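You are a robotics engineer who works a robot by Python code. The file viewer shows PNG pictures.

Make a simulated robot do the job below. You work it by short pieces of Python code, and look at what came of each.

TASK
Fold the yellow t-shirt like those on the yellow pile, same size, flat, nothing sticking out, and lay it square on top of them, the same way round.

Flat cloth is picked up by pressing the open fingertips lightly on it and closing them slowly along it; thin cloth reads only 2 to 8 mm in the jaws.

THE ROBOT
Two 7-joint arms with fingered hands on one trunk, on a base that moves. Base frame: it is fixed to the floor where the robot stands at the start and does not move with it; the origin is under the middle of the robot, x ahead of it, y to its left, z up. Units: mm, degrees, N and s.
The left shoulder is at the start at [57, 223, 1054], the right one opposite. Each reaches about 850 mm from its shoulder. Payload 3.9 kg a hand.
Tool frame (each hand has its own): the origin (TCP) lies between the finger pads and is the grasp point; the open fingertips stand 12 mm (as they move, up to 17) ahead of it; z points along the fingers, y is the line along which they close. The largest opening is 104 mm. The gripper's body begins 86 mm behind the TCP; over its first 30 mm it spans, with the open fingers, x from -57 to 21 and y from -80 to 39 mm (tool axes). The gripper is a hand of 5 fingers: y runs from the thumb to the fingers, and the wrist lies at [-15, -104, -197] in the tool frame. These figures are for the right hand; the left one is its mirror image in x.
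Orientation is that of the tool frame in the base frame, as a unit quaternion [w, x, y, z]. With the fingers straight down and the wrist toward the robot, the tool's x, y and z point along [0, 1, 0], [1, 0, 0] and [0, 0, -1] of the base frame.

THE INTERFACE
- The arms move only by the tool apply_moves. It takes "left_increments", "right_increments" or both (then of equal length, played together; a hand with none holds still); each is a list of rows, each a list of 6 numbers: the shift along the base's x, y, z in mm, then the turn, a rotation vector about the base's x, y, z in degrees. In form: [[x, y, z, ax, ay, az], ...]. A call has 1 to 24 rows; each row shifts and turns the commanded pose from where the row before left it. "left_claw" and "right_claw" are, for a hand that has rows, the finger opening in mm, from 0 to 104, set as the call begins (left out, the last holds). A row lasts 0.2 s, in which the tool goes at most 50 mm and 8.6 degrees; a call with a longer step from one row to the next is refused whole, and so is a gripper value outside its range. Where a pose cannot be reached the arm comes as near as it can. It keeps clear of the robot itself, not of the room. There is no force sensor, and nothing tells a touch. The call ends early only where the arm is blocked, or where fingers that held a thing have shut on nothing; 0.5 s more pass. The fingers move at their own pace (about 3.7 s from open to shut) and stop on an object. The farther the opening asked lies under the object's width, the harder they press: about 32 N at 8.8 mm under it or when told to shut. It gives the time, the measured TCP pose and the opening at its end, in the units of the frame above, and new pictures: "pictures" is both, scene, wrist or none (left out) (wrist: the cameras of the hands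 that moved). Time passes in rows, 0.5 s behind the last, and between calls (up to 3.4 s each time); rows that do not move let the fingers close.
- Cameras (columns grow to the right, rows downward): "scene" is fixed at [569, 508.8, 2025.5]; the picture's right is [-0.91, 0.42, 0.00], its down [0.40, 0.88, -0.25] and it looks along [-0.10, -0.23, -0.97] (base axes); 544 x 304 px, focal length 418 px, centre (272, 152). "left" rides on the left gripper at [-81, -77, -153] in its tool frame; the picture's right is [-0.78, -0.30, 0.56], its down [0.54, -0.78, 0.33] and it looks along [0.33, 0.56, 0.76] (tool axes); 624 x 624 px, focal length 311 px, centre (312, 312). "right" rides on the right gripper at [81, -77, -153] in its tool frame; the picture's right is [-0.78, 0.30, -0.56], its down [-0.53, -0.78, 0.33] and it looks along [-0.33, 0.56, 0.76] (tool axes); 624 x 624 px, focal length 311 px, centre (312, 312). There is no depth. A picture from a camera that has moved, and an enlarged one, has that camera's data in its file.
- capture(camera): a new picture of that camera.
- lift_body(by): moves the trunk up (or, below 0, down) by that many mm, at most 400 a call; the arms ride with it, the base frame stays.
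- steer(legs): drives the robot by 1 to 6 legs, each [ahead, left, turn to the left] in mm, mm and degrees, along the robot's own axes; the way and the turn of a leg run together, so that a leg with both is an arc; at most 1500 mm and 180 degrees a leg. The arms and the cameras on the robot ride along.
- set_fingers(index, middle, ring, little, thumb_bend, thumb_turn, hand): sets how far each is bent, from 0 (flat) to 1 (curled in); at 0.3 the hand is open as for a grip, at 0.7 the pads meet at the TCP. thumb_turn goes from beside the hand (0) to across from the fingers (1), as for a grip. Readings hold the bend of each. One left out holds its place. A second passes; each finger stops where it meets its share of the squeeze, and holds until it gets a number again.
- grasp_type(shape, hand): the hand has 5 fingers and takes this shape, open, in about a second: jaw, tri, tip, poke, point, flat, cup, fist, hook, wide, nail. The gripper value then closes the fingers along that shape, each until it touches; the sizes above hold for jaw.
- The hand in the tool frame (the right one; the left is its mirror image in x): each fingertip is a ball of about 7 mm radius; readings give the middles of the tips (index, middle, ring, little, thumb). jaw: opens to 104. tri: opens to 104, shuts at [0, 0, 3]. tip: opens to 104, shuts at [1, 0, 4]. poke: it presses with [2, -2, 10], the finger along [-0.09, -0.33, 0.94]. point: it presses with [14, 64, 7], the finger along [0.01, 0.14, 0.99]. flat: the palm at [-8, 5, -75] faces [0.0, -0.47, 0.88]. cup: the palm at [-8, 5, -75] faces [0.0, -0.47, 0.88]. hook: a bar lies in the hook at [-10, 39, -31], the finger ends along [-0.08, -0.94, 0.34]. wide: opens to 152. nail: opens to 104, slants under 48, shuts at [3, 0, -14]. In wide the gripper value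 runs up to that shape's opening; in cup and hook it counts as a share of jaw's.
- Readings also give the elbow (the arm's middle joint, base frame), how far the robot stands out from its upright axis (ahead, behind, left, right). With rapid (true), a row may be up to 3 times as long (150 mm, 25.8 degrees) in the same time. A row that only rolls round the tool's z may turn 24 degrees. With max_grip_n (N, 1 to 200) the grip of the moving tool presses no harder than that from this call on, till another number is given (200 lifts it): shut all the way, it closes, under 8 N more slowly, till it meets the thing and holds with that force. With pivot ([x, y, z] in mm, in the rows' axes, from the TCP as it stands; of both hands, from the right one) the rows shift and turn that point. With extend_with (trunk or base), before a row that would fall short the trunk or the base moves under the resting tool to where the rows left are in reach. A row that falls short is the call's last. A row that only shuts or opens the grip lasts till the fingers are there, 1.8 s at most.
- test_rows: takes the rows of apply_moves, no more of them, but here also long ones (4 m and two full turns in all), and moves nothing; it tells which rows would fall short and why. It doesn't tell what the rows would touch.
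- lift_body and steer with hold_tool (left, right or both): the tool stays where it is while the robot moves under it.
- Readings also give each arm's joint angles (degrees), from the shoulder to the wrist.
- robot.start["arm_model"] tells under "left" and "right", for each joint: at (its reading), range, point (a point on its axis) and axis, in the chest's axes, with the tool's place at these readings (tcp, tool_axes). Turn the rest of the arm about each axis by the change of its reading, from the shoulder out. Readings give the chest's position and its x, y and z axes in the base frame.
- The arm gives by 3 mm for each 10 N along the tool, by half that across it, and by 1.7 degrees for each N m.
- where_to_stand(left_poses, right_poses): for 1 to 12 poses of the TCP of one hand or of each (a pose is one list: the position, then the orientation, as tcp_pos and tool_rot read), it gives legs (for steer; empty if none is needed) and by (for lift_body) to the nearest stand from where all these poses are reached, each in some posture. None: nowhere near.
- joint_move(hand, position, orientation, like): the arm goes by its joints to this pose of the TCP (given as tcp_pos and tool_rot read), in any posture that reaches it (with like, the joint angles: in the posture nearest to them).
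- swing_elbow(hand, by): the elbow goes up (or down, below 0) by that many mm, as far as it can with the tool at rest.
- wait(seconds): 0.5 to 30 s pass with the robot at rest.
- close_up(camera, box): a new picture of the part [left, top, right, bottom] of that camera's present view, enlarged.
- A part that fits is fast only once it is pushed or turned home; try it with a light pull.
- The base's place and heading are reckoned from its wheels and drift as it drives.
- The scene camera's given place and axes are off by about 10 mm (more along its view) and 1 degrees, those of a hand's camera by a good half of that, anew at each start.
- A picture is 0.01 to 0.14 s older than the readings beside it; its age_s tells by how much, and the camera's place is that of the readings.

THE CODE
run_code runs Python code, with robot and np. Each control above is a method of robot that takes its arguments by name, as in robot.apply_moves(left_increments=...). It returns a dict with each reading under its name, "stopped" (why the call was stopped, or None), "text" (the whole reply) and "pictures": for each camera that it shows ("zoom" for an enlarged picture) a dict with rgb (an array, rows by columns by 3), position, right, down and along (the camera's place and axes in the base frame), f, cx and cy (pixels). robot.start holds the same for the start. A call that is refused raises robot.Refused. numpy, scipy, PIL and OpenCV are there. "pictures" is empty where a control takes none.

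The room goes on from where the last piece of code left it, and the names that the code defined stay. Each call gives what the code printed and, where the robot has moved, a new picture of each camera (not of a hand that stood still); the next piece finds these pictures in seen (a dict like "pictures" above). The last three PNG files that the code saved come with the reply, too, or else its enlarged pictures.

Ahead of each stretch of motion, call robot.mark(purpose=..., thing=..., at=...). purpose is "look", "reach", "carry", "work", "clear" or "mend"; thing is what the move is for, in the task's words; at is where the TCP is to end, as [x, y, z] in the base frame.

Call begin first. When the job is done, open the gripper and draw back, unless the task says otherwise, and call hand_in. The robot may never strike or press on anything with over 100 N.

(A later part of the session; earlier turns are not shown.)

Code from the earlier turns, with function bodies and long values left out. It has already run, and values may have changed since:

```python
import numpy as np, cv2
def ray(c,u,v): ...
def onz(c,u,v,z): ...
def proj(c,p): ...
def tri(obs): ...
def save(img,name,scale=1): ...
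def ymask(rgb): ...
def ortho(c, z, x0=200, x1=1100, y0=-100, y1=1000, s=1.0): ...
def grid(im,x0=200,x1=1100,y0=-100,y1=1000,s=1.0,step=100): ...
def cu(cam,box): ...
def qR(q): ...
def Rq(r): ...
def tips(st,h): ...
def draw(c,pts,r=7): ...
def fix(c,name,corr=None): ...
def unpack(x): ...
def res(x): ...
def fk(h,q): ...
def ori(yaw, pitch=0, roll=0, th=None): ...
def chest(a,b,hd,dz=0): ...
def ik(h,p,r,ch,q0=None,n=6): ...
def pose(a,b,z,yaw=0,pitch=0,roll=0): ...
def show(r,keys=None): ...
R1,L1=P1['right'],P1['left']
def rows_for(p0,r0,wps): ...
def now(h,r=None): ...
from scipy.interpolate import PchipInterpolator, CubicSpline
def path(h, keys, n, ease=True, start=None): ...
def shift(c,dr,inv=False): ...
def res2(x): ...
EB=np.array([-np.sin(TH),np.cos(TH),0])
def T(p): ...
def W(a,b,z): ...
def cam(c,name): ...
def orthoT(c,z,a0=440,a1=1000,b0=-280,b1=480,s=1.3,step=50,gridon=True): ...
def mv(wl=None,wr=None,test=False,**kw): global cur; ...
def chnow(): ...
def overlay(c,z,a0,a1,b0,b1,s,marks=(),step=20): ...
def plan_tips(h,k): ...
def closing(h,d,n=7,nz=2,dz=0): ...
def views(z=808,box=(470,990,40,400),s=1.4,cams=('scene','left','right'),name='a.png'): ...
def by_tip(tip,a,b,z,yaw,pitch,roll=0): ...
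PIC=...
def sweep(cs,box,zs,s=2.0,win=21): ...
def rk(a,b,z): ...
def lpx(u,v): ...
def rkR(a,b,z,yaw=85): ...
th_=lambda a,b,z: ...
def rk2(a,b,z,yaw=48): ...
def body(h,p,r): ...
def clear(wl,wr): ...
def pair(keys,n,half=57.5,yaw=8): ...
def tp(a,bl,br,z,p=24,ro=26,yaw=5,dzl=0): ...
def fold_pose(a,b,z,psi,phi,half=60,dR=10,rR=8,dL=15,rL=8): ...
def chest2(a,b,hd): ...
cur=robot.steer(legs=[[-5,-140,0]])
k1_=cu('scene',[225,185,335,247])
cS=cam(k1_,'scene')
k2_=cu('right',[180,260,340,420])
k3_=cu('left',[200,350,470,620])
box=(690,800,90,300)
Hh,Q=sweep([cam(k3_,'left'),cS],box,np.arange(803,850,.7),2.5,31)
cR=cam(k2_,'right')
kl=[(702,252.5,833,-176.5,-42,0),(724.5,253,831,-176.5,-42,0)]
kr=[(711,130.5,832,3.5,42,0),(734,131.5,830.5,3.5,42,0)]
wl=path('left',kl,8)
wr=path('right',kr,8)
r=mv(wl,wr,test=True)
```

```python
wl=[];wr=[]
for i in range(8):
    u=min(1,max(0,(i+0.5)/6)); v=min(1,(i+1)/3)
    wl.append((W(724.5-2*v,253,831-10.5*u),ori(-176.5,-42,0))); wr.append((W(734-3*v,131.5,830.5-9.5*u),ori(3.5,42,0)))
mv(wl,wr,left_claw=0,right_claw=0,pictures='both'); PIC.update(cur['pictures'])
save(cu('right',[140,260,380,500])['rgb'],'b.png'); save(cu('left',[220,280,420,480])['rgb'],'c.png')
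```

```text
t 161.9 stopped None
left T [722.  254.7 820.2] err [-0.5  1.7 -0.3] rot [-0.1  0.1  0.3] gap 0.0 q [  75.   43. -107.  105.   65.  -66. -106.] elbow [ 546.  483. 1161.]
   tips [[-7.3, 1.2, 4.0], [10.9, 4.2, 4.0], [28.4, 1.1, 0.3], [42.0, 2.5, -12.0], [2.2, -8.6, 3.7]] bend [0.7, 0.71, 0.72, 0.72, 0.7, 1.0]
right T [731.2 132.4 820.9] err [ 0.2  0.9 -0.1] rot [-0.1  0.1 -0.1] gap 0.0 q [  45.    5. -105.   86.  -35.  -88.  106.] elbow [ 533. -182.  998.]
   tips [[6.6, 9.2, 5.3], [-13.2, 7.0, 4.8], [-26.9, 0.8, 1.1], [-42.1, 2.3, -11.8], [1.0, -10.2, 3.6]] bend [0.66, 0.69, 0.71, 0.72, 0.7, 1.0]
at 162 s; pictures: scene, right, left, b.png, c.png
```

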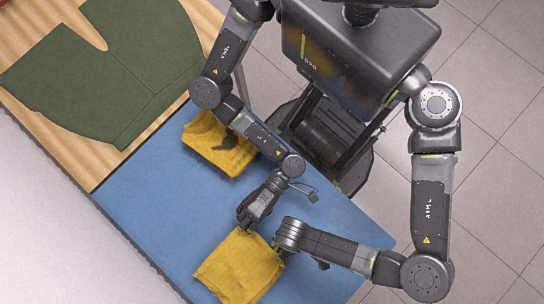

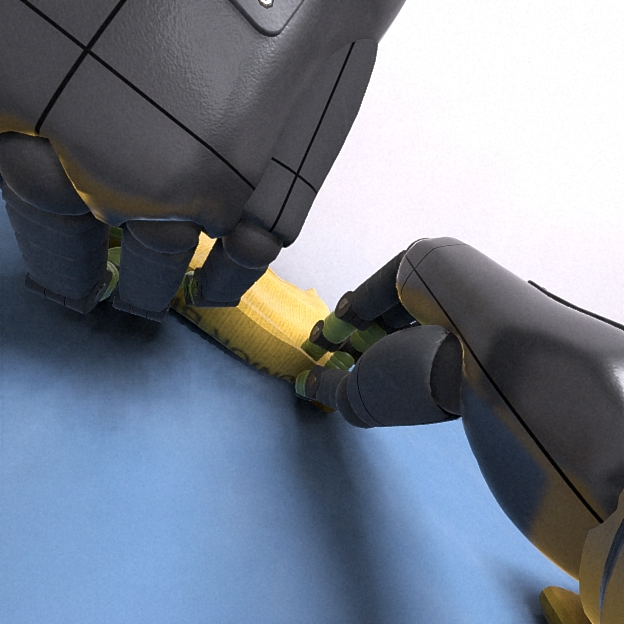

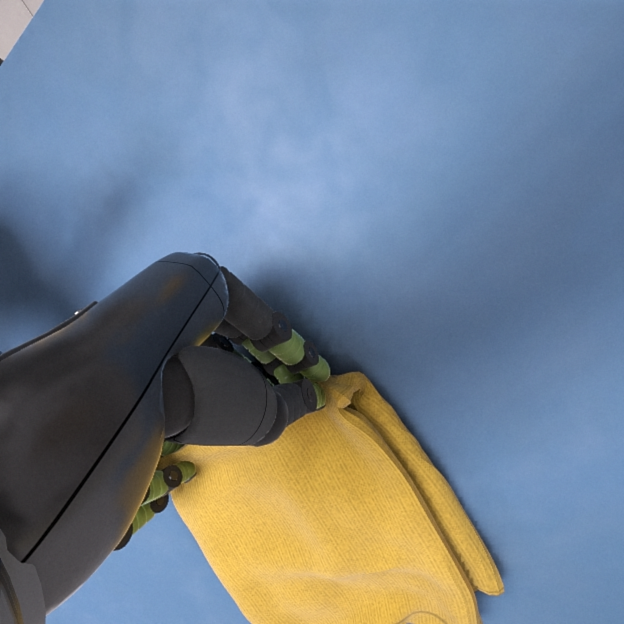

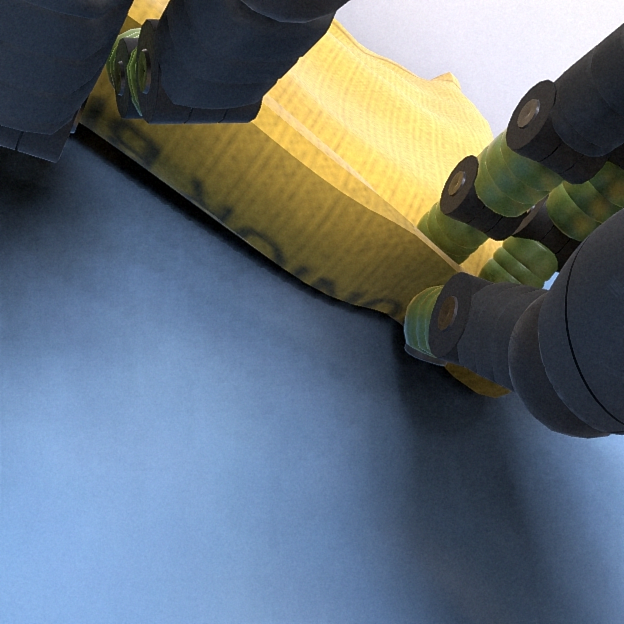

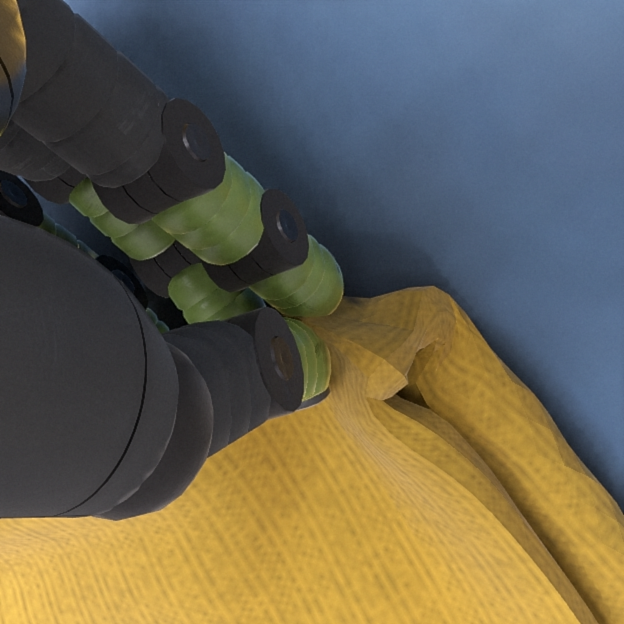

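```python
HALF=61.
def fp(a,b,z,psi,phi): return fold_pose(a,b,z,psi,phi,half=HALF,dR=0,rR=0,dL=0,rL=0)
def fpath(keys,n,start=None,ease=True,mod=None):
    # interpolate in the packet's own coordinates, so the hands keep their distance
    K=np.array([start or FK]+list(keys),float)
    d=np.maximum(np.linalg.norm(np.diff(K[:,:3],axis=0),axis=1),3*np.hypot(np.diff(K[:,3]),np.diff(K[:,4])))+1e-3
    s=np.r_[0,np.cumsum(d)]/d.sum(); f=PchipInterpolator(s,K)
    u=np.arange(1,n+1)/n
    if ease: u=.5*u+.5*u*u*(3-2*u)
    wl=[];wr=[]
    for x in u:
        l,r_=fp(*f(min(x,1.))); wl.append((W(*l[:3]),ori(*l[3:]))); wr.append((W(*r_[:3]),ori(*r_[3:])))
    return wl,wr
FK=(726.7,192.2,820.8,3.9,42)
keys=[(730,192,850,4.5,36),(738,186,915,12,22)]
wl,wr=fpath(keys,9)
print(clear(wl,wr)); r=mv(wl,wr,test=True)
robot.mark(purpose='carry',thing='folded yellow t-shirt',at=list(W(636,-6,875)))
if 'short' not in r['text']:
    mv(wl,wr,pictures='both'); PIC.update(cur['pictures']); FK=keys[-1]
    save(cu('right',[100,260,400,560])['rgb'],'b.png'); save(cu('left',[220,280,420,480])['rgb'],'c.png')
```

```text
[39. 39. 39. 39. 39. 39. 39. 39. 39.]
every row is in reach
t 164.3 stopped None
left T [725.9 246.7 914. ] err [ 0.6  1.1 -1. ] rot [ 0.  -0.1 -0.1] gap 0.0 q [  84.   40.  -98.   95.   98.  -84. -115.] elbow [ 567.  468. 1203.]
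   tips [[-7.3, 1.2, 4.0], [10.2, 5.0, 3.7], [28.4, 1.1, 0.3], [42.0, 2.5, -12.0], [2.2, -8.6, 3.7]] bend [0.7, 0.71, 0.72, 0.72, 0.7, 1.0]
right T [751.1 127.4 914.5] err [ 0.5  1.1 -0.5] rot [ 0.1 -0.2 -0.2] gap 0.0 q [ 58.  13. -90. 105.  -1. -82.  84.] elbow [ 581. -226. 1064.]
   tips [[6.4, 8.6, 4.8], [-13.3, 6.1, 5.0], [-26.9, 0.8, 1.1], [-42.1, 2.3, -11.8], [0.9, -9.6, 4.6]] bend [0.66, 0.7, 0.71, 0.72, 0.7, 1.0]
at 164 s; pictures: scene, right, left, b.png, c.png
```

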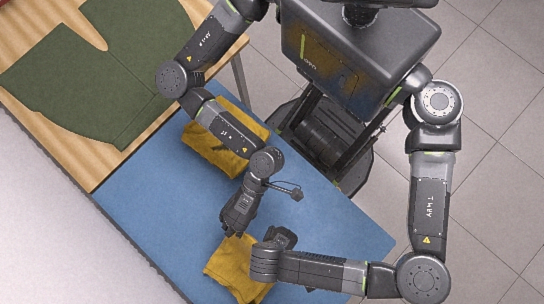

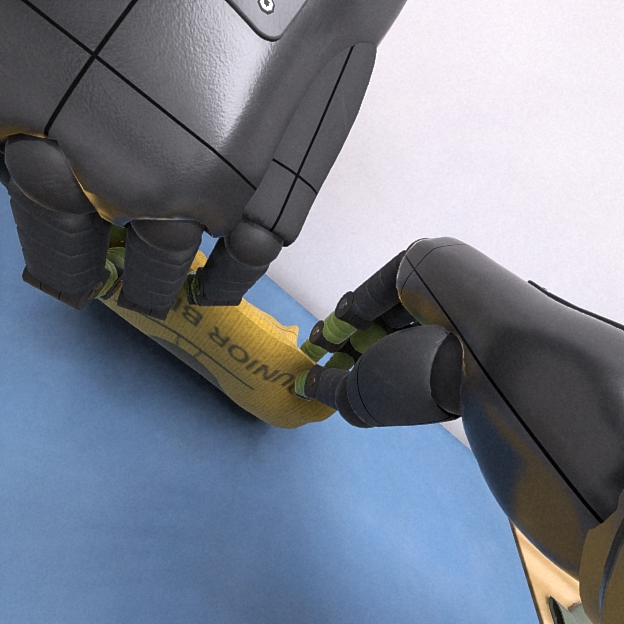

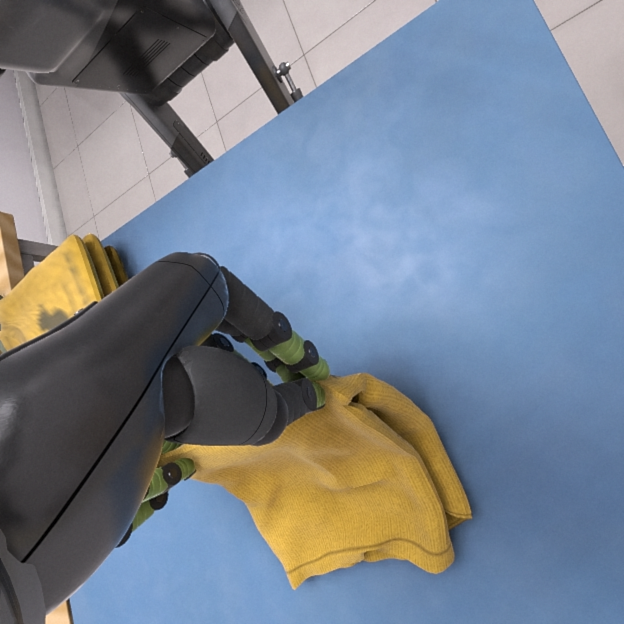

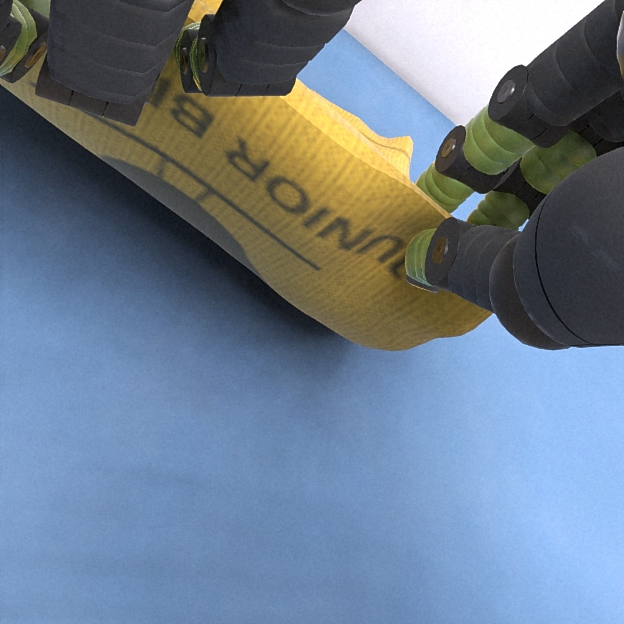

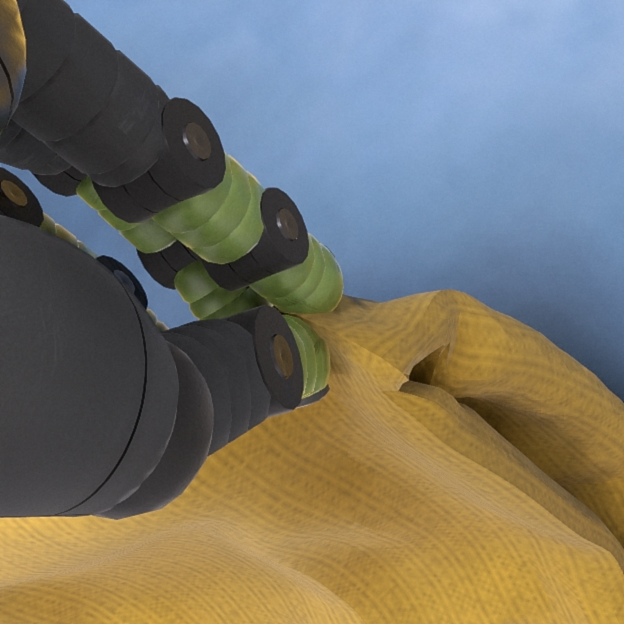

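```python
keys=[(745,172,985,24,10),(735,130,1060,44,2),(690,40,1098,68,0)]
wl,wr=fpath(keys,16)
print(clear(wl,wr)); r=mv(wl,wr,test=True)
if 'short' not in r['text']:
    mv(wl,wr,pictures='both'); PIC.update(cur['pictures']); FK=keys[-1]
```

```text
[39. 39. 39. 39. 39. 39. 39. 39. 39. 39. 39. 39. 39. 39. 39. 39.]
every row is in reach
t 168.8 stopped None
left T [ 633.2   63.9 1097.1] err [-0.3  1.1 -0.9] rot [ 0.1  0.1 -0.2] gap 0.0 q [ 99.  34. -89. 108. 123. -64. -43.] elbow [ 584.  440. 1276.]
   tips [[-7.3, 1.2, 4.0], [9.6, 4.7, 4.5], [28.4, 1.1, 0.3], [42.0, 2.5, -12.0], [2.7, -8.0, 3.0]] bend [0.7, 0.7, 0.72, 0.72, 0.7, 1.0]
right T [ 746.3   17.8 1097.3] err [-0.2  0.6 -0.7] rot [ 0.3 -0.1 -0.2] gap 0.0 q [ 82.  34. -68. 102.  87. -71.  -1.] elbow [ 587. -341. 1199.]
   tips [[6.4, 8.6, 4.8], [-12.9, 2.8, 2.8], [-27.0, -0.4, 0.9], [-42.1, 2.3, -11.8], [4.1, -9.6, 4.0]] bend [0.66, 0.71, 0.72, 0.72, 0.7, 1.0]
at 169 s; pictures: scene, right, left
```

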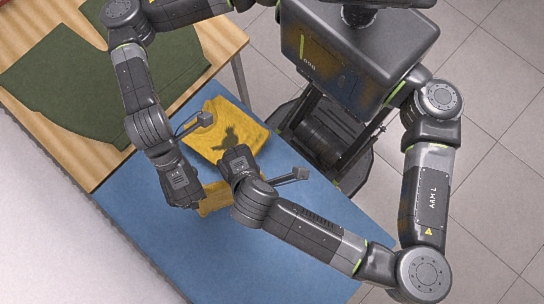

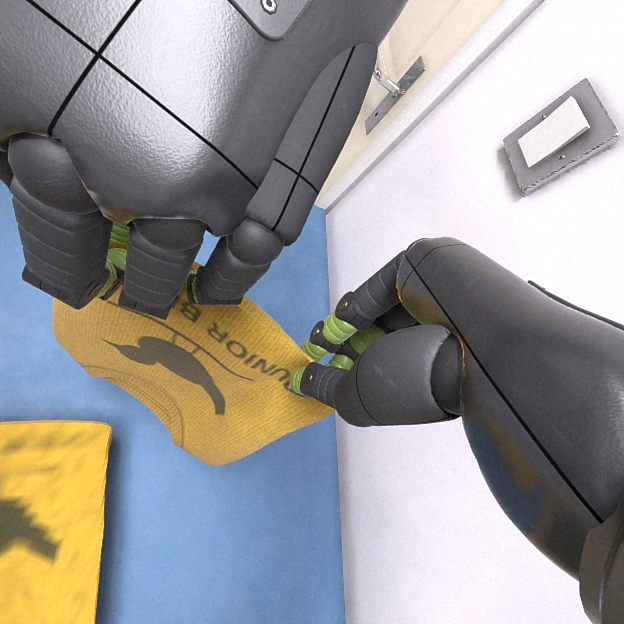

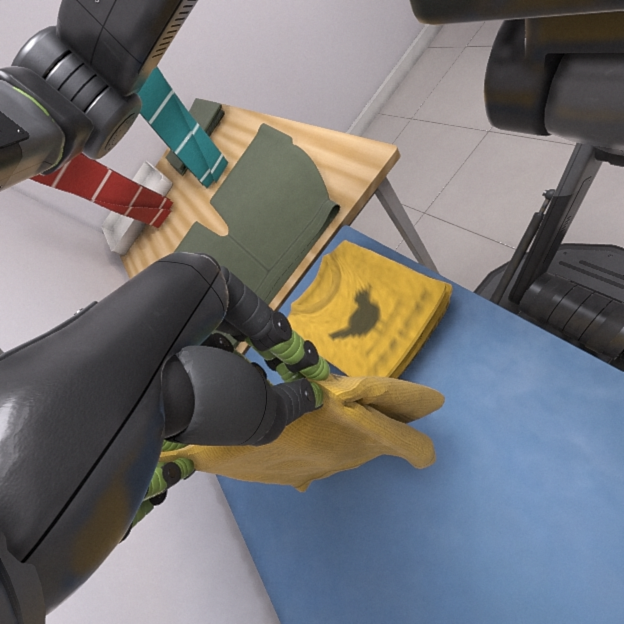

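```python
m1_=cu('left',[270,220,470,420]); m2_=cu('right',[0,280,260,540]); m3_=cu('left',[270,340,470,540])
Lc=cam(PIC['left'],'left')
for n,(u,v) in {'red foot':(165,215),'teal foot':(215,178),'wood near corner':(400,148),'wood right far':(222,103)}.items(): print(n,np.round(T(onz(Lc,u,v,835))))
print('red seen from R1',np.round(T(onz(fix(R1,'right'),520,275,835))))
```

```text
red foot [ 727. -930.  835.]
teal foot [ 537. -785.  835.]
wood near corner [ 312. -252.  835.]
wood right far [  310. -1075.   835.]
red seen from R1 [ 1139. -1663.   835.]
at 170 s; pictures: 263_zoom.png, 264_zoom.png, 265_zoom.png
```

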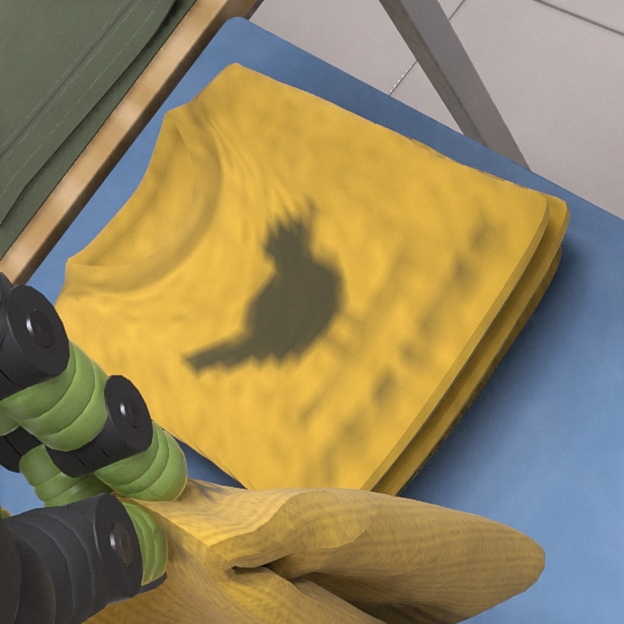

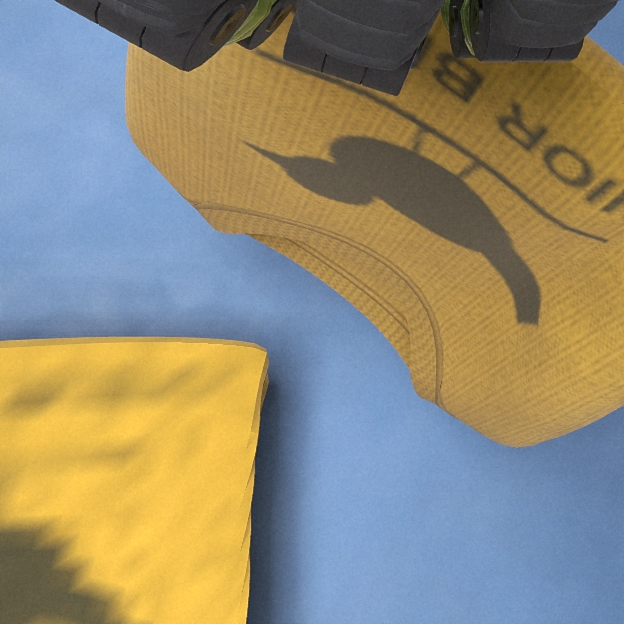

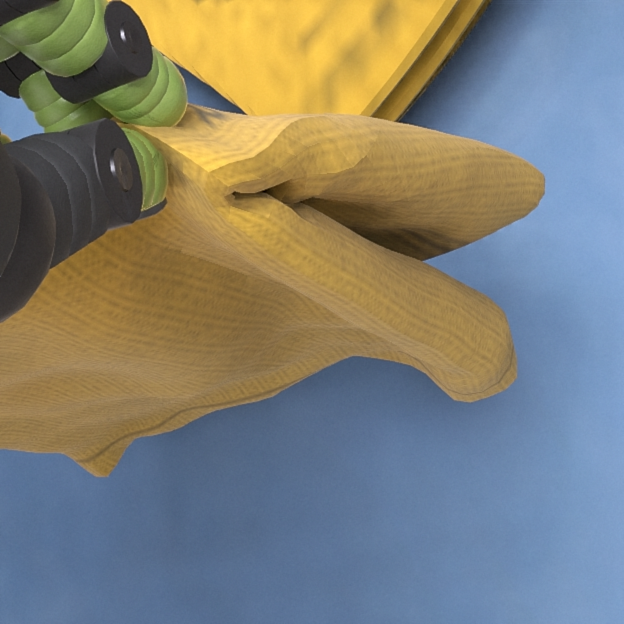

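```python
cL1,cR,cL3=cam(m1_,'left'),cam(m2_,'right'),cam(m3_,'left')
print('pile collar tips',np.round(T(onz(cL1,165,112,853.8)),1),np.round(T(onz(cL1,67,262,852.7)),1),'was (546.6,-226.2) (645.8,-218.5)')
print('pile near shoulder',np.round(T(onz(cL1,236,63,852)),1),'near fold corner',np.round(T(onz(cL1,548,196,851)),1),'far fold corner (R)',np.round(T(onz(cR,267,350,851)),1))
ps=np.radians(FK[3]); uu=np.array([np.cos(ps),np.sin(ps)]); tt=np.array([-np.sin(ps),np.cos(ps)])
def loc(p): q=T(p); d=q[:2]-FK[:2]; return np.round([d@uu,d@tt,q[2]-FK[2]],1)
p,e=tri([(cL3,543,182),(cR,131,138)]); print('shoulder L',loc(p),e)
for z in (880,895,910):
    print(z,'collarL',loc(onz(cR,220,231,z-20)),'collarR',loc(onz(cR,418,397,z-20)),'shR',loc(onz(cR,515,446,z)),'shL',loc(onz(cR,131,138,z)),loc(onz(cL3,543,182,z)),'hemL',loc(onz(cL3,500,390,z)),'hemR',loc(onz(cL3,105,476,z)))
save(np.hstack([orthoT(cL1,853,460,720,-260,40,2,20),orthoT(cam(PIC['right'],'right'),853,460,720,-260,40,2,20)]),'a.png')
```

```text
pile collar tips [ 546.7 -222.7  853.8] [ 646.3 -213.3  852.7] was (546.6,-226.2) (645.8,-218.5)
pile near shoulder [ 503.3 -204.4  852. ] near fold corner [485. -18. 851.] far fold corner (R) [660.   -1.7 851. ]
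shoulder L [  -0.8   97.6 -222.1] [array([ 2. , -5.6]), array([ 6.8, -0.8])]
880 collarL [ -16.9   54.3 -238. ] collarR [ -45.1  -52.  -238. ] shR [ -49.7  -96.3 -218. ] shL [  -3.    98.3 -218. ] [   1.4   96.6 -218. ] hemL [  53.6   50.8 -218. ] hemR [  29.5 -109.7 -218. ]
895 collarL [ -19.2   53.  -223. ] collarR [ -46.3  -49.1 -223. ] shR [ -50.8  -91.5 -203. ] shL [  -6.    95.1 -203. ] [   4.3   98.6 -203. ] hemL [  54.3   54.7 -203. ] hemR [  31.2  -99.3 -203. ]
910 collarL [ -21.6   51.6 -208. ] collarR [ -47.5  -46.3 -208. ] shR [ -51.9  -86.7 -188. ] shL [  -9.    91.9 -188. ] [   7.1  100.5 -188. ] hemL [  55.1   58.5 -188. ] hemR [  33.   -88.9 -188. ]
at 170 s; pictures: a.png
```

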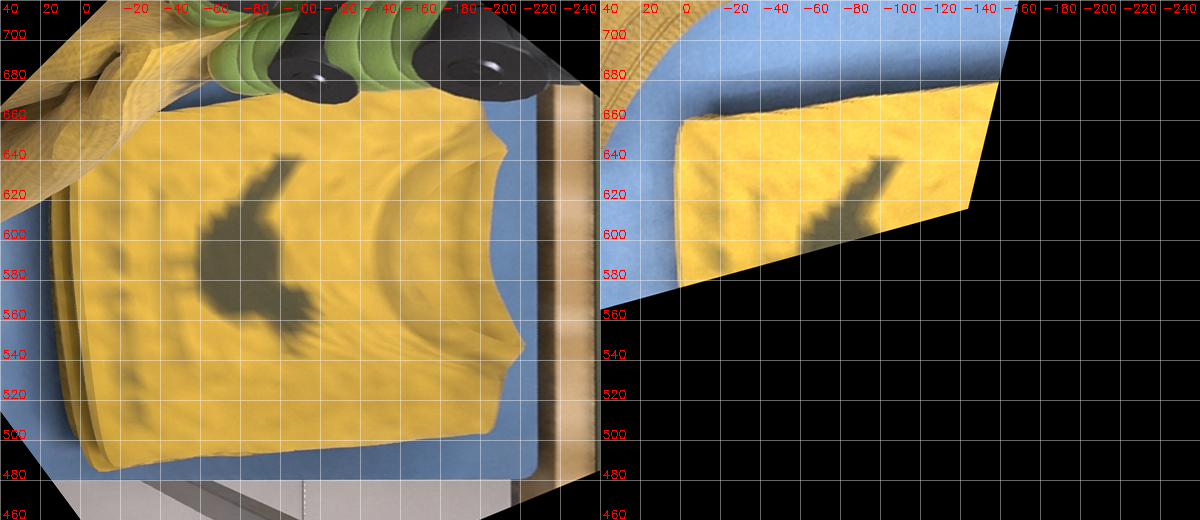

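```python
PSI=95.8; F0=np.array([573.8,3.5]); UU=np.array([np.cos(np.radians(PSI)),np.sin(np.radians(PSI))]); TT=np.array([-UU[1],UU[0]])
def sp(s,h,phi=0,t=0,dpsi=0):
    p=F0-s*UU+t*TT; return (p[0],p[1],854+h,PSI+dpsi,phi)
keys=[(635,-110,1102,86,0),sp(250,236,0,-2)]
wl,wr=fpath(keys,15)
print(clear(wl,wr)); r=mv(wl,wr,test=True)
if 'short' not in r['text']:
    mv(wl,wr,pictures='both'); PIC.update(cur['pictures']); FK=keys[-1]
```

```text
[39. 39. 39. 39. 39. 39. 39. 39. 39. 39. 39. 39. 39. 39. 39.]
every row is in reach
t 174.0 stopped None
left T [ 540.5 -250.1 1089.7] err [ 0.2  1.  -0.3] rot [ 0.2  0.1 -0.1] gap 0.0 q [106. -17. -92.  88.  90. -49.  27.] elbow [ 601.  154. 1318.]
   tips [[-6.1, 1.0, 4.8], [10.8, 6.7, 5.7], [28.4, 1.1, 0.3], [42.0, 2.5, -12.0], [3.8, -8.1, 1.9]] bend [0.71, 0.7, 0.72, 0.72, 0.7, 1.0]
right T [ 662.2 -238.3 1089. ] err [ 0.4  0.6 -1. ] rot [-0.   0.1 -0.2] gap 0.0 q [ 70.  70. -55. 105. 120. -89. -58.] elbow [ 432. -475. 1201.]
   tips [[5.2, 8.6, 4.7], [-12.2, 1.4, 2.7], [-27.0, -0.4, 0.9], [-42.1, 2.3, -11.8], [5.8, -8.6, 3.7]] bend [0.66, 0.71, 0.72, 0.72, 0.7, 0.99]
at 174 s; pictures: scene, right, left
```

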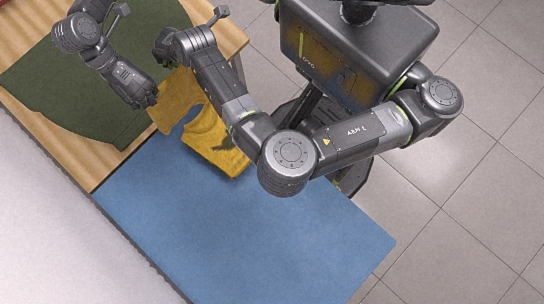

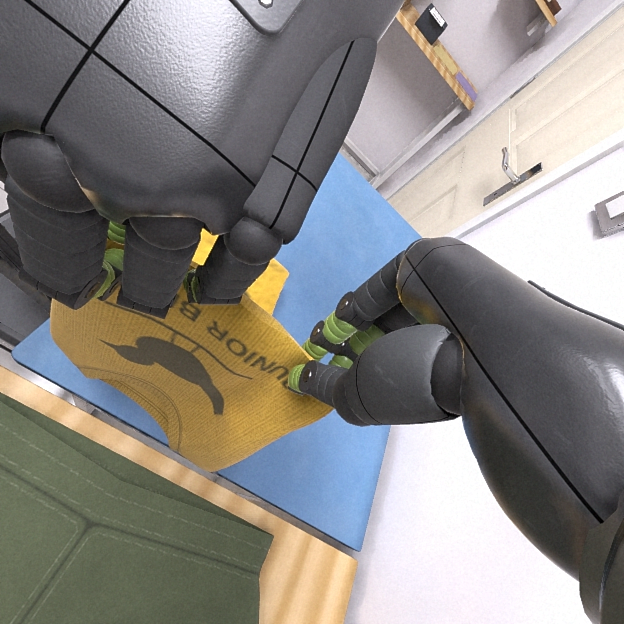

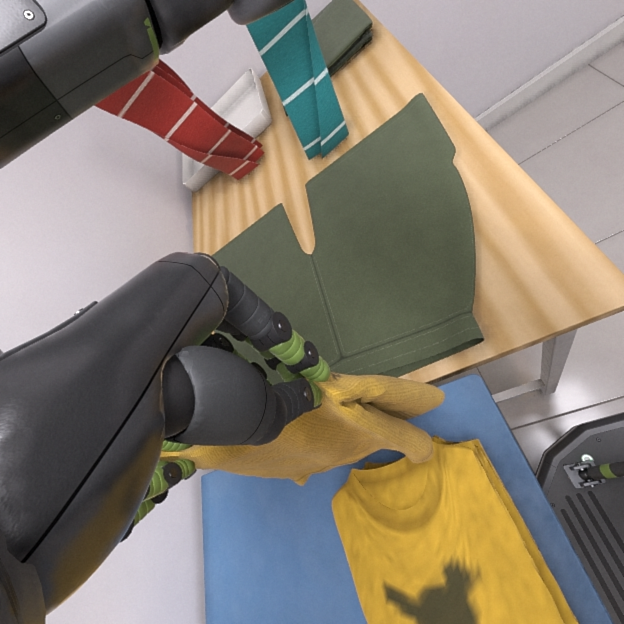

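```python
n1_=cu('scene',[140,55,250,155]); n2_=cu('left',[270,340,470,540])
save(n1_['rgb'],'a.png',2); save(n2_['rgb'],'b.png')
```

```text
at 176 s; pictures: a.png, b.png
```

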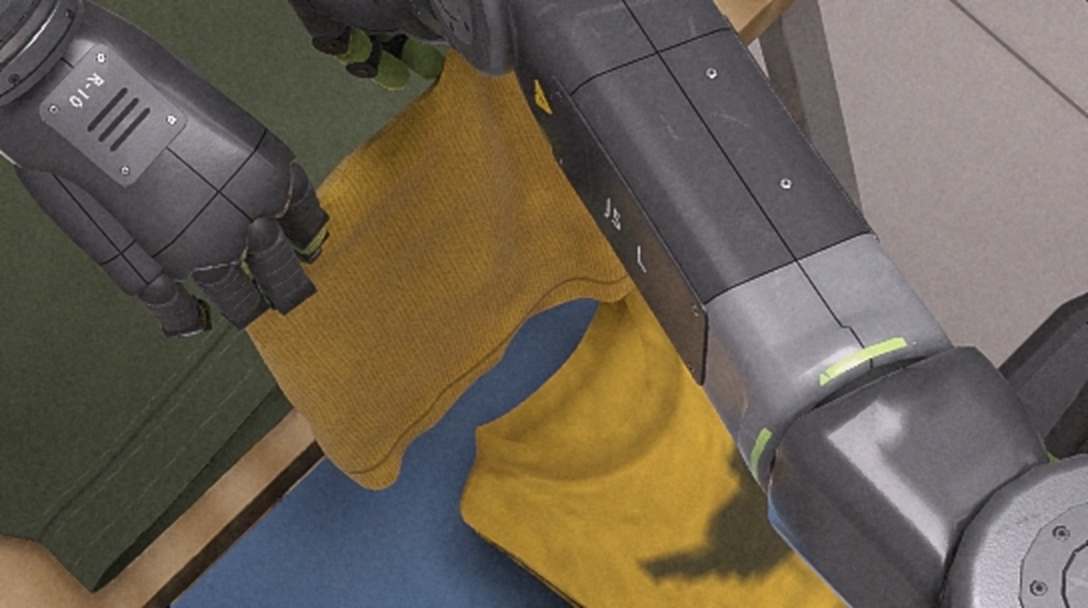

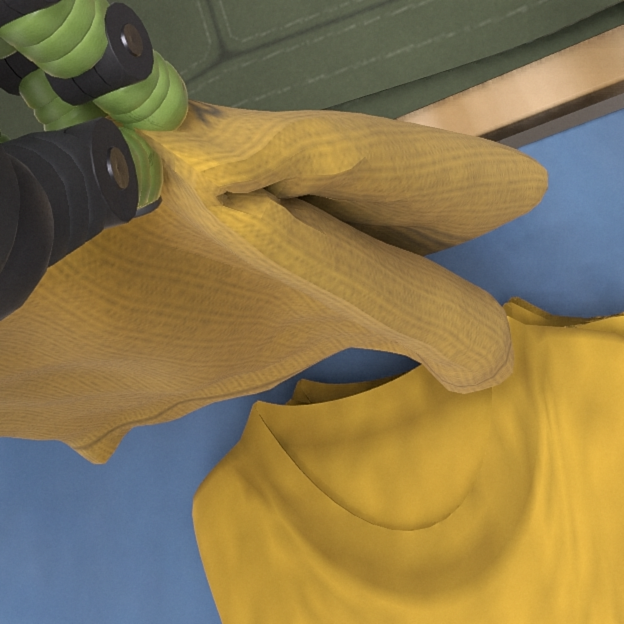

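```python
cS=cam(n1_,'scene'); cS['position']=cS['position']+3.5*EB; cL=cam(n2_,'left')
def sl(p): q=T(p); d=q[:2]-F0; return np.round([-d@UU,d@TT,q[2]-854],1)
for n,o in {'hem far':[(cS,378/2,490/2),(cL,102,463)],'hem near':[(cS,610/2,303/2),(cL,462,393)],'hem dent':[(cS,585/2,298/2),(cL,355,348)],'pile tip far':[(cS,477/2,428/2),(cL,258,402)]}.items():
    p,e=tri(o); print(n,'s,t,h',sl(p),np.round(e).tolist())
print('hands',sl(now('left')[0]),sl(now('right')[0]))
cR=cam(seen['right'],'right')
for h in (10,20,30): print(h,'collar near',sl(onz(cR,87,378,854+h)),'collar far',sl(onz(cR,170,448,854+h)),'shoulder far',sl(onz(cR,212,470,854+h+22)))
print('wood edge',sl(onz(cR,358,558,830)),sl(onz(cR,0,367,830)),'shorts',sl(onz(cR,272,535,835)),sl(onz(cR,0,395,835)))
```

```text
hem far s,t,h [ 225.3 -104.1   34.5] [[3.0, 1.0], [-5.0, -6.0]]
hem near s,t,h [201.   35.8  27. ] [[3.0, 0.0], [-8.0, -5.0]]
hem dent s,t,h [213.5  21.9  50.8] [[-8.0, -2.0], [21.0, 18.0]]
pile tip far s,t,h [224.8 -49.3  -2.7] [[0.0, 0.0], [-1.0, -1.0]]
hands [249.   58.7 235.7] [249.5 -63.5 235. ]
10 collar near [273.3  52.9  10. ] collar far [301.1 -49.9  10. ] shoulder far [306.4 -93.9  32. ]
20 collar near [274.7  51.9  20. ] collar far [301.8 -48.1  20. ] shoulder far [306.9 -90.7  42. ]
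30 collar near [276.1  51.   30. ] collar far [302.5 -46.3  30. ] shoulder far [307.5 -87.6  52. ]
wood edge [ 334.8 -356.   -24. ] [290.6 122.  -24. ] shorts [ 342.5 -212.1  -19. ] [311.8 104.9 -19. ]
at 176 s; pictures: none, as the robot has not moved
```

```python
keys=[sp(254,214,0,4),sp(232,200,-3,8),sp(192,188,-9,8),sp(152,163,-15,6),sp(118,131,-21,4)]
wl,wr=fpath(keys,18)
print(clear(wl,wr)); r=mv(wl,wr,test=True)
robot.mark(purpose='carry',thing='folded yellow t-shirt onto the yellow pile',at=list(W(636,-4,874)))
if 'short' not in r['text']:
    mv(wl,wr,pictures='both'); PIC.update(cur['pictures']); FK=keys[-1]
    save(cu('scene',[160,70,290,180])['rgb'],'a.png',2); save(cu('left',[250,200,530,480])['rgb'],'b.png')
```

```text
[39. 39. 39. 39. 39. 39. 39. 39. 39. 39. 39. 39. 39. 39. 39. 39. 39. 39.]
every row is in reach
t 179.9 stopped None
left T [ 521.2 -119.2  985. ] err [0.1 1.3 0. ] rot [ 0.1 -0.1 -0. ] gap 0.0 q [ 74.  15. -98. 126.  33. -41.  45.] elbow [ 613.  338. 1142.]
   tips [[-6.1, 1.0, 4.8], [10.8, 6.7, 5.7], [28.4, 1.1, 0.3], [42.0, 2.5, -12.0], [3.8, -8.1, 1.9]] bend [0.71, 0.69, 0.72, 0.72, 0.7, 1.0]
right T [ 643.  -107.3  984.2] err [ 0.6  0.9 -0.8] rot [ 0.1 -0.2 -0. ] gap 0.0 q [ 70.  47. -70. 119.  87. -86. -27.] elbow [ 530. -402. 1157.]
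   tips [[5.2, 8.6, 4.7], [-12.2, 2.4, 3.4], [-27.0, -0.4, 0.9], [-42.1, 2.3, -11.8], [5.8, -8.6, 3.7]] bend [0.66, 0.71, 0.72, 0.72, 0.7, 0.99]
at 180 s; pictures: scene, right, left, a.png, b.png
```

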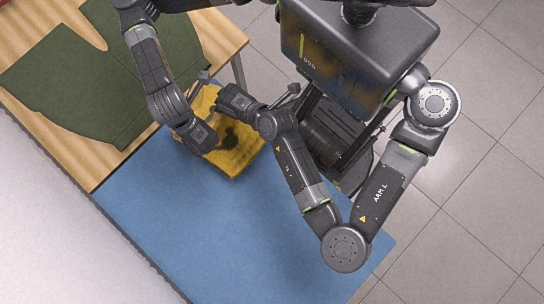

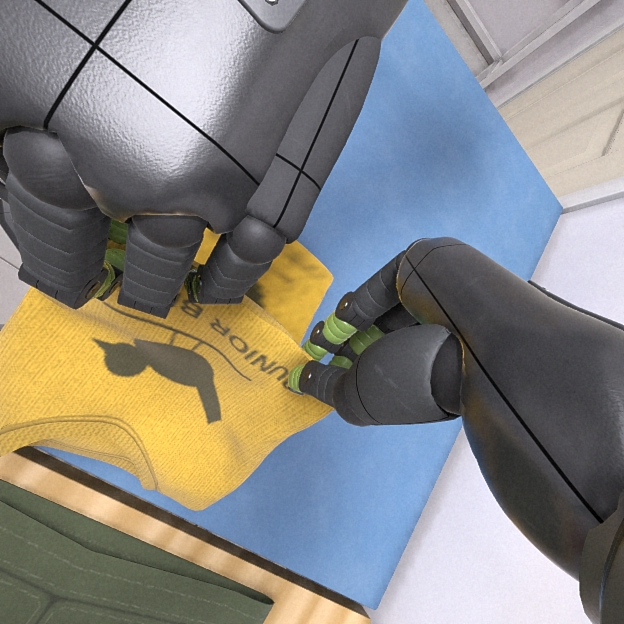

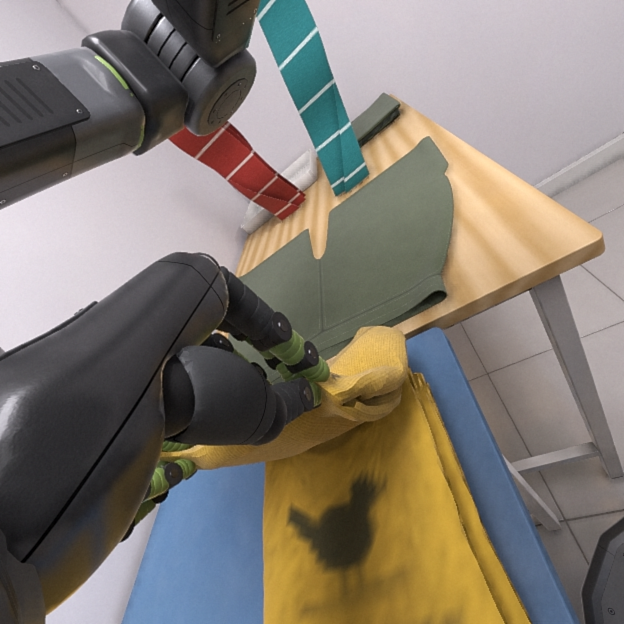

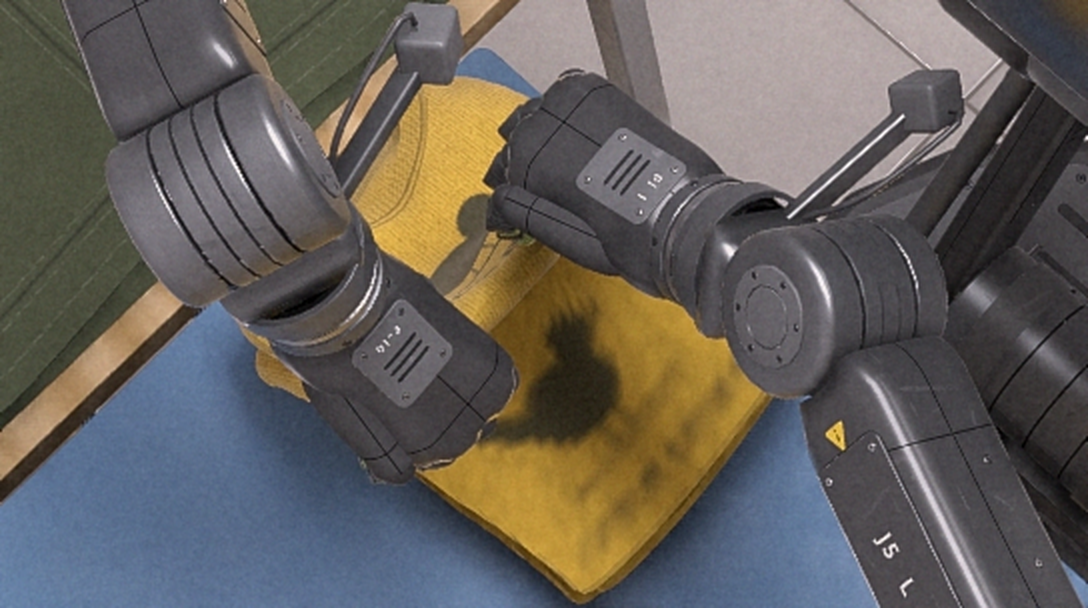

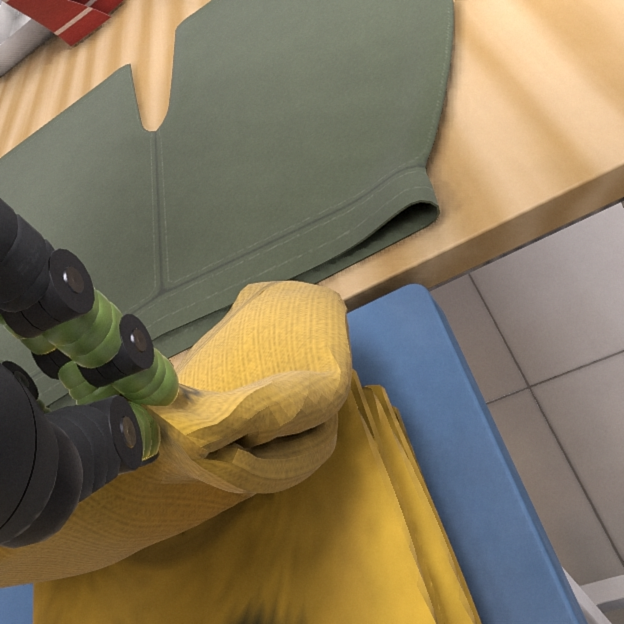

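```python
import inspect
print(FK)
for n in ('scene','left','right'):
    r=robot.capture(camera=n)
    PIC.update(r['pictures'])
    save(r['pictures'][n]['rgb'],'c_'+n+'.png',2 if n=='scene' else 1)
```

```text
(np.float64(581.7451202322725), np.float64(-114.3001488305288), 985, 95.8, -21)
at 180 s; pictures: c_scene.png, c_left.png, c_right.png
```

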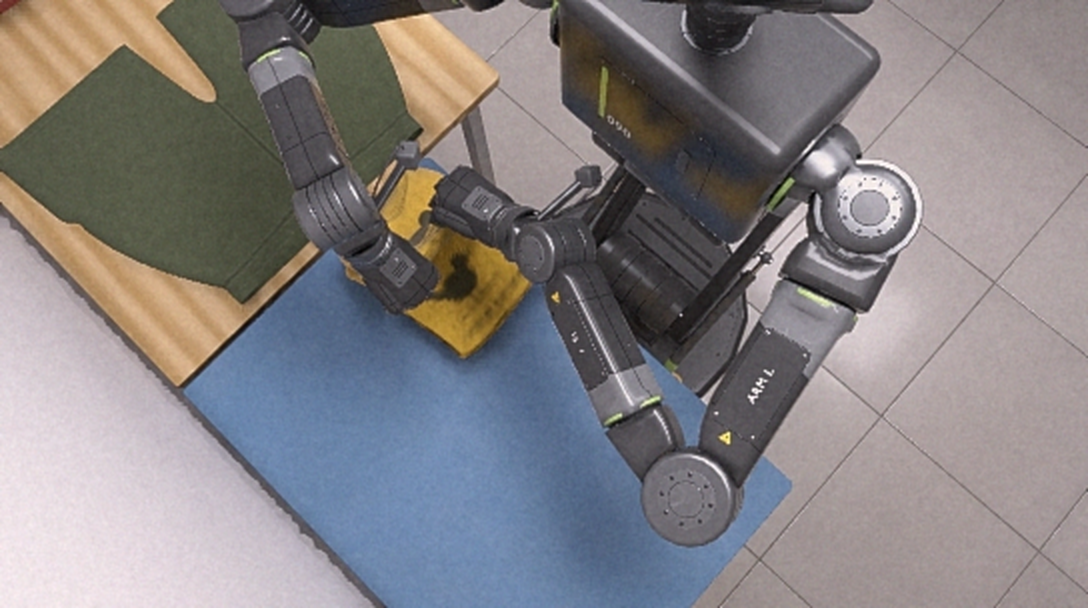

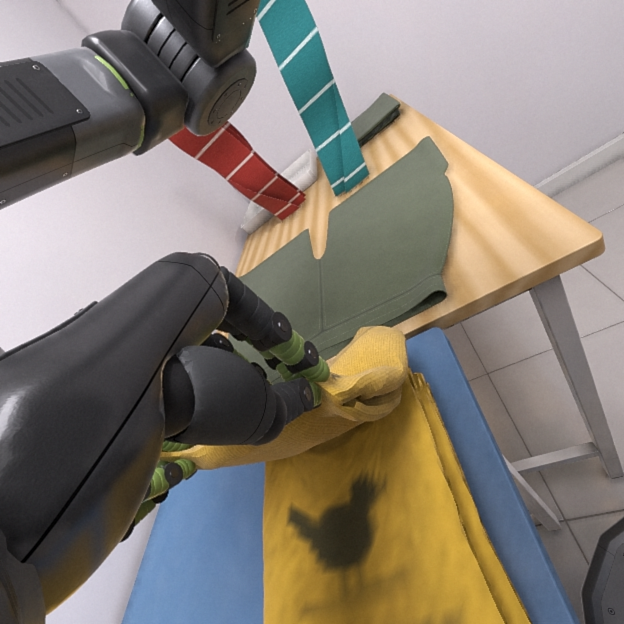

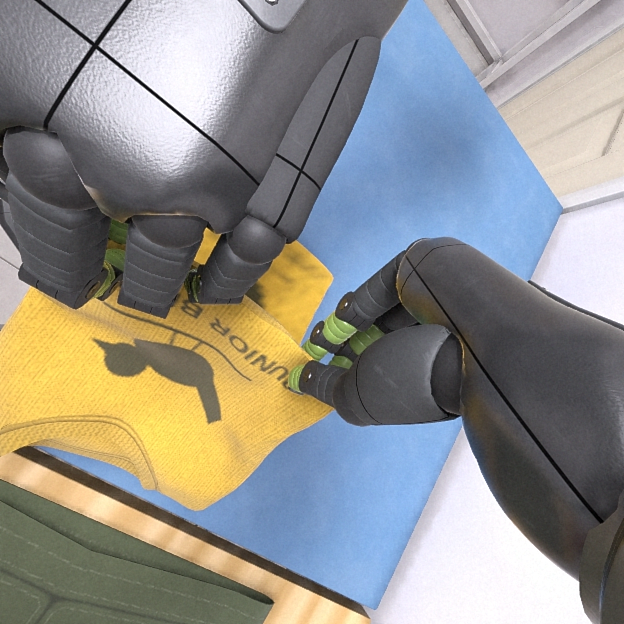

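```python
keys=[sp(78,90,-28,2), sp(45,55,-35,0)]
wl,wr=fpath(keys,8)
print(clear(wl,wr))
r=mv(wl,wr,test=True)
wl2,wr2=fpath(keys+[sp(14,20,-42,0)],11)
r=mv(wl2,wr2,test=True)
print(clear(wl2,wr2))
```

```text
[39. 39. 39. 39. 39. 39. 39. 39.]
every row is in reach
every row is in reach
[39. 39. 39. 39. 39. 39. 39. 39. 39. 39. 39.]
at 180 s; pictures: scene
```

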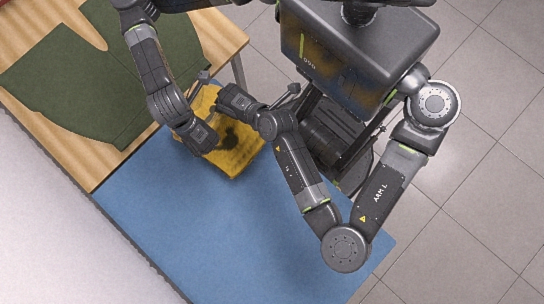

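```python
robot.mark(purpose='carry',thing='yellow t-shirt',at=[float(x) for x in np.round(wl2[-1][0])])
cur=mv(wl,wr,pictures='both'); FK=keys[-1]
PIC.update(cur['pictures'])
def scam(pic):
    c=dict(cam(pic,'scene')); c['position']=c['position']+3.5*EB; return c
def pile_outline(im,box,s,z=None,col=(255,0,0)):
    a0,a1,b0,b1=box
    P=[F0-s_*UU+t_*TT for s_,t_ in ((0,89),(222,89),(222,-89),(0,-89))]
    pts=np.array([[(b1-p[1])*s,(a1-p[0])*s] for p in P]).round().astype(np.int32)
    im=np.ascontiguousarray(im); cv2.polylines(im,[pts],True,col,1,cv2.LINE_AA); return im
def pv(z=868,box=(440,740,-290,50),s=1.8,cams=('scene','left','right'),name='a.png',step=50):
    ims=[]
    for n in cams:
        c=scam(PIC[n]) if n=='scene' else cam(PIC[n],n)
        ims.append(pile_outline(orthoT(c,z,*box,s,step),box,s))
    save(np.hstack(ims),name)
pv()
```

```text
t 183.0 stopped None
left T [517.8 -46.  908.1] err [ 0.1  1.5 -0.9] rot [0.1 0.  0.2] gap 0.0 q [ 51.  37. -98. 125.   9. -15.  38.] elbow [ 514.  453. 1057.]
   tips [[-6.1, 1.0, 4.8], [10.8, 6.7, 5.7], [28.4, 1.1, 0.3], [42.0, 2.5, -12.0], [4.2, -7.1, 2.7]] bend [0.71, 0.69, 0.72, 0.72, 0.7, 1.0]
right T [639.4 -33.2 908.5] err [ 0.3  1.9 -0.5] rot [ 0.2 -0.1 -0. ] gap 0.0 q [ 69.  26. -84. 110.  71. -90. -14.] elbow [ 588. -302. 1125.]
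   tips [[5.2, 8.6, 4.7], [-12.2, 2.4, 3.4], [-27.0, -0.4, 0.9], [-42.1, 2.3, -11.8], [5.8, -8.6, 3.7]] bend [0.66, 0.72, 0.72, 0.72, 0.7, 0.99]
at 183 s; pictures: scene, right, left, a.png
```

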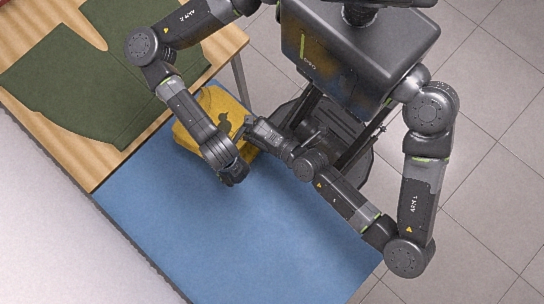

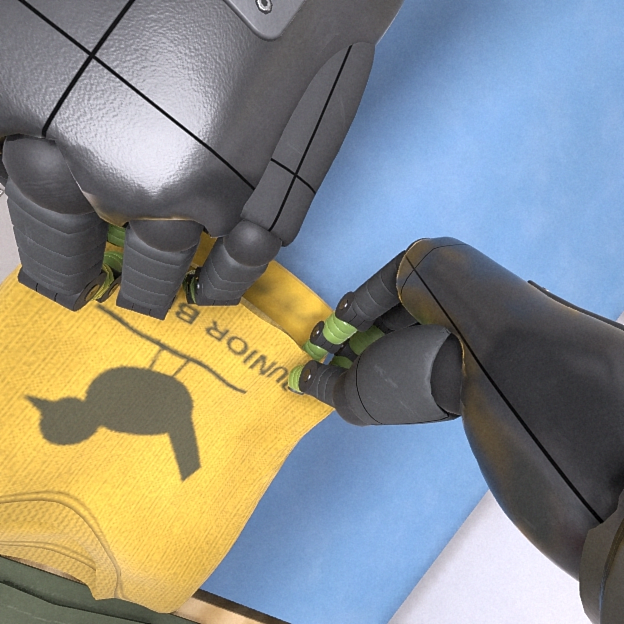

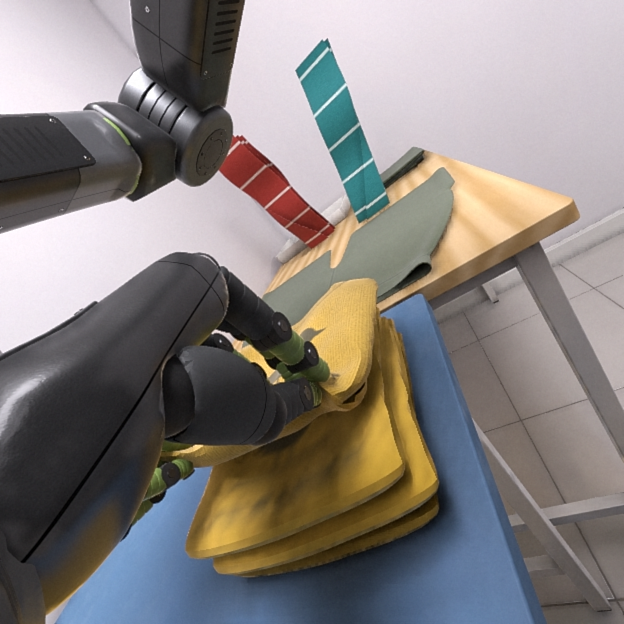

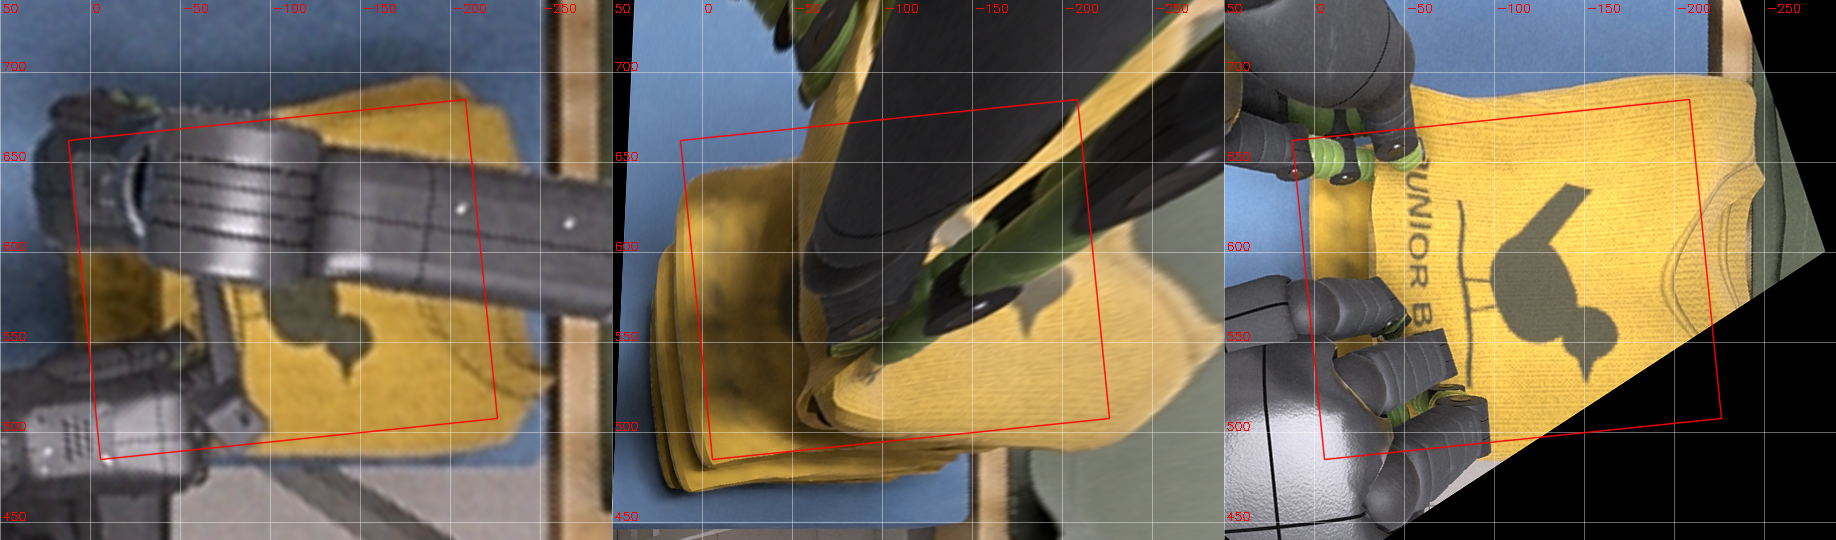

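```python
zs=cu('scene',[160,75,270,185]); save(zs['rgb'],'zs.png',1)
zr=cu('right',[0,420,300,624]); save(zr['rgb'],'zr.png',1)
zl=cu('left',[270,240,450,420]); save(zl['rgb'],'zl.png',1)
print(zs['rgb'].shape,zr['rgb'].shape,zl['rgb'].shape)
```

```text
(304, 544, 3) (624, 624, 3) (624, 624, 3)
at 184 s; pictures: zs.png, zr.png, zl.png
```

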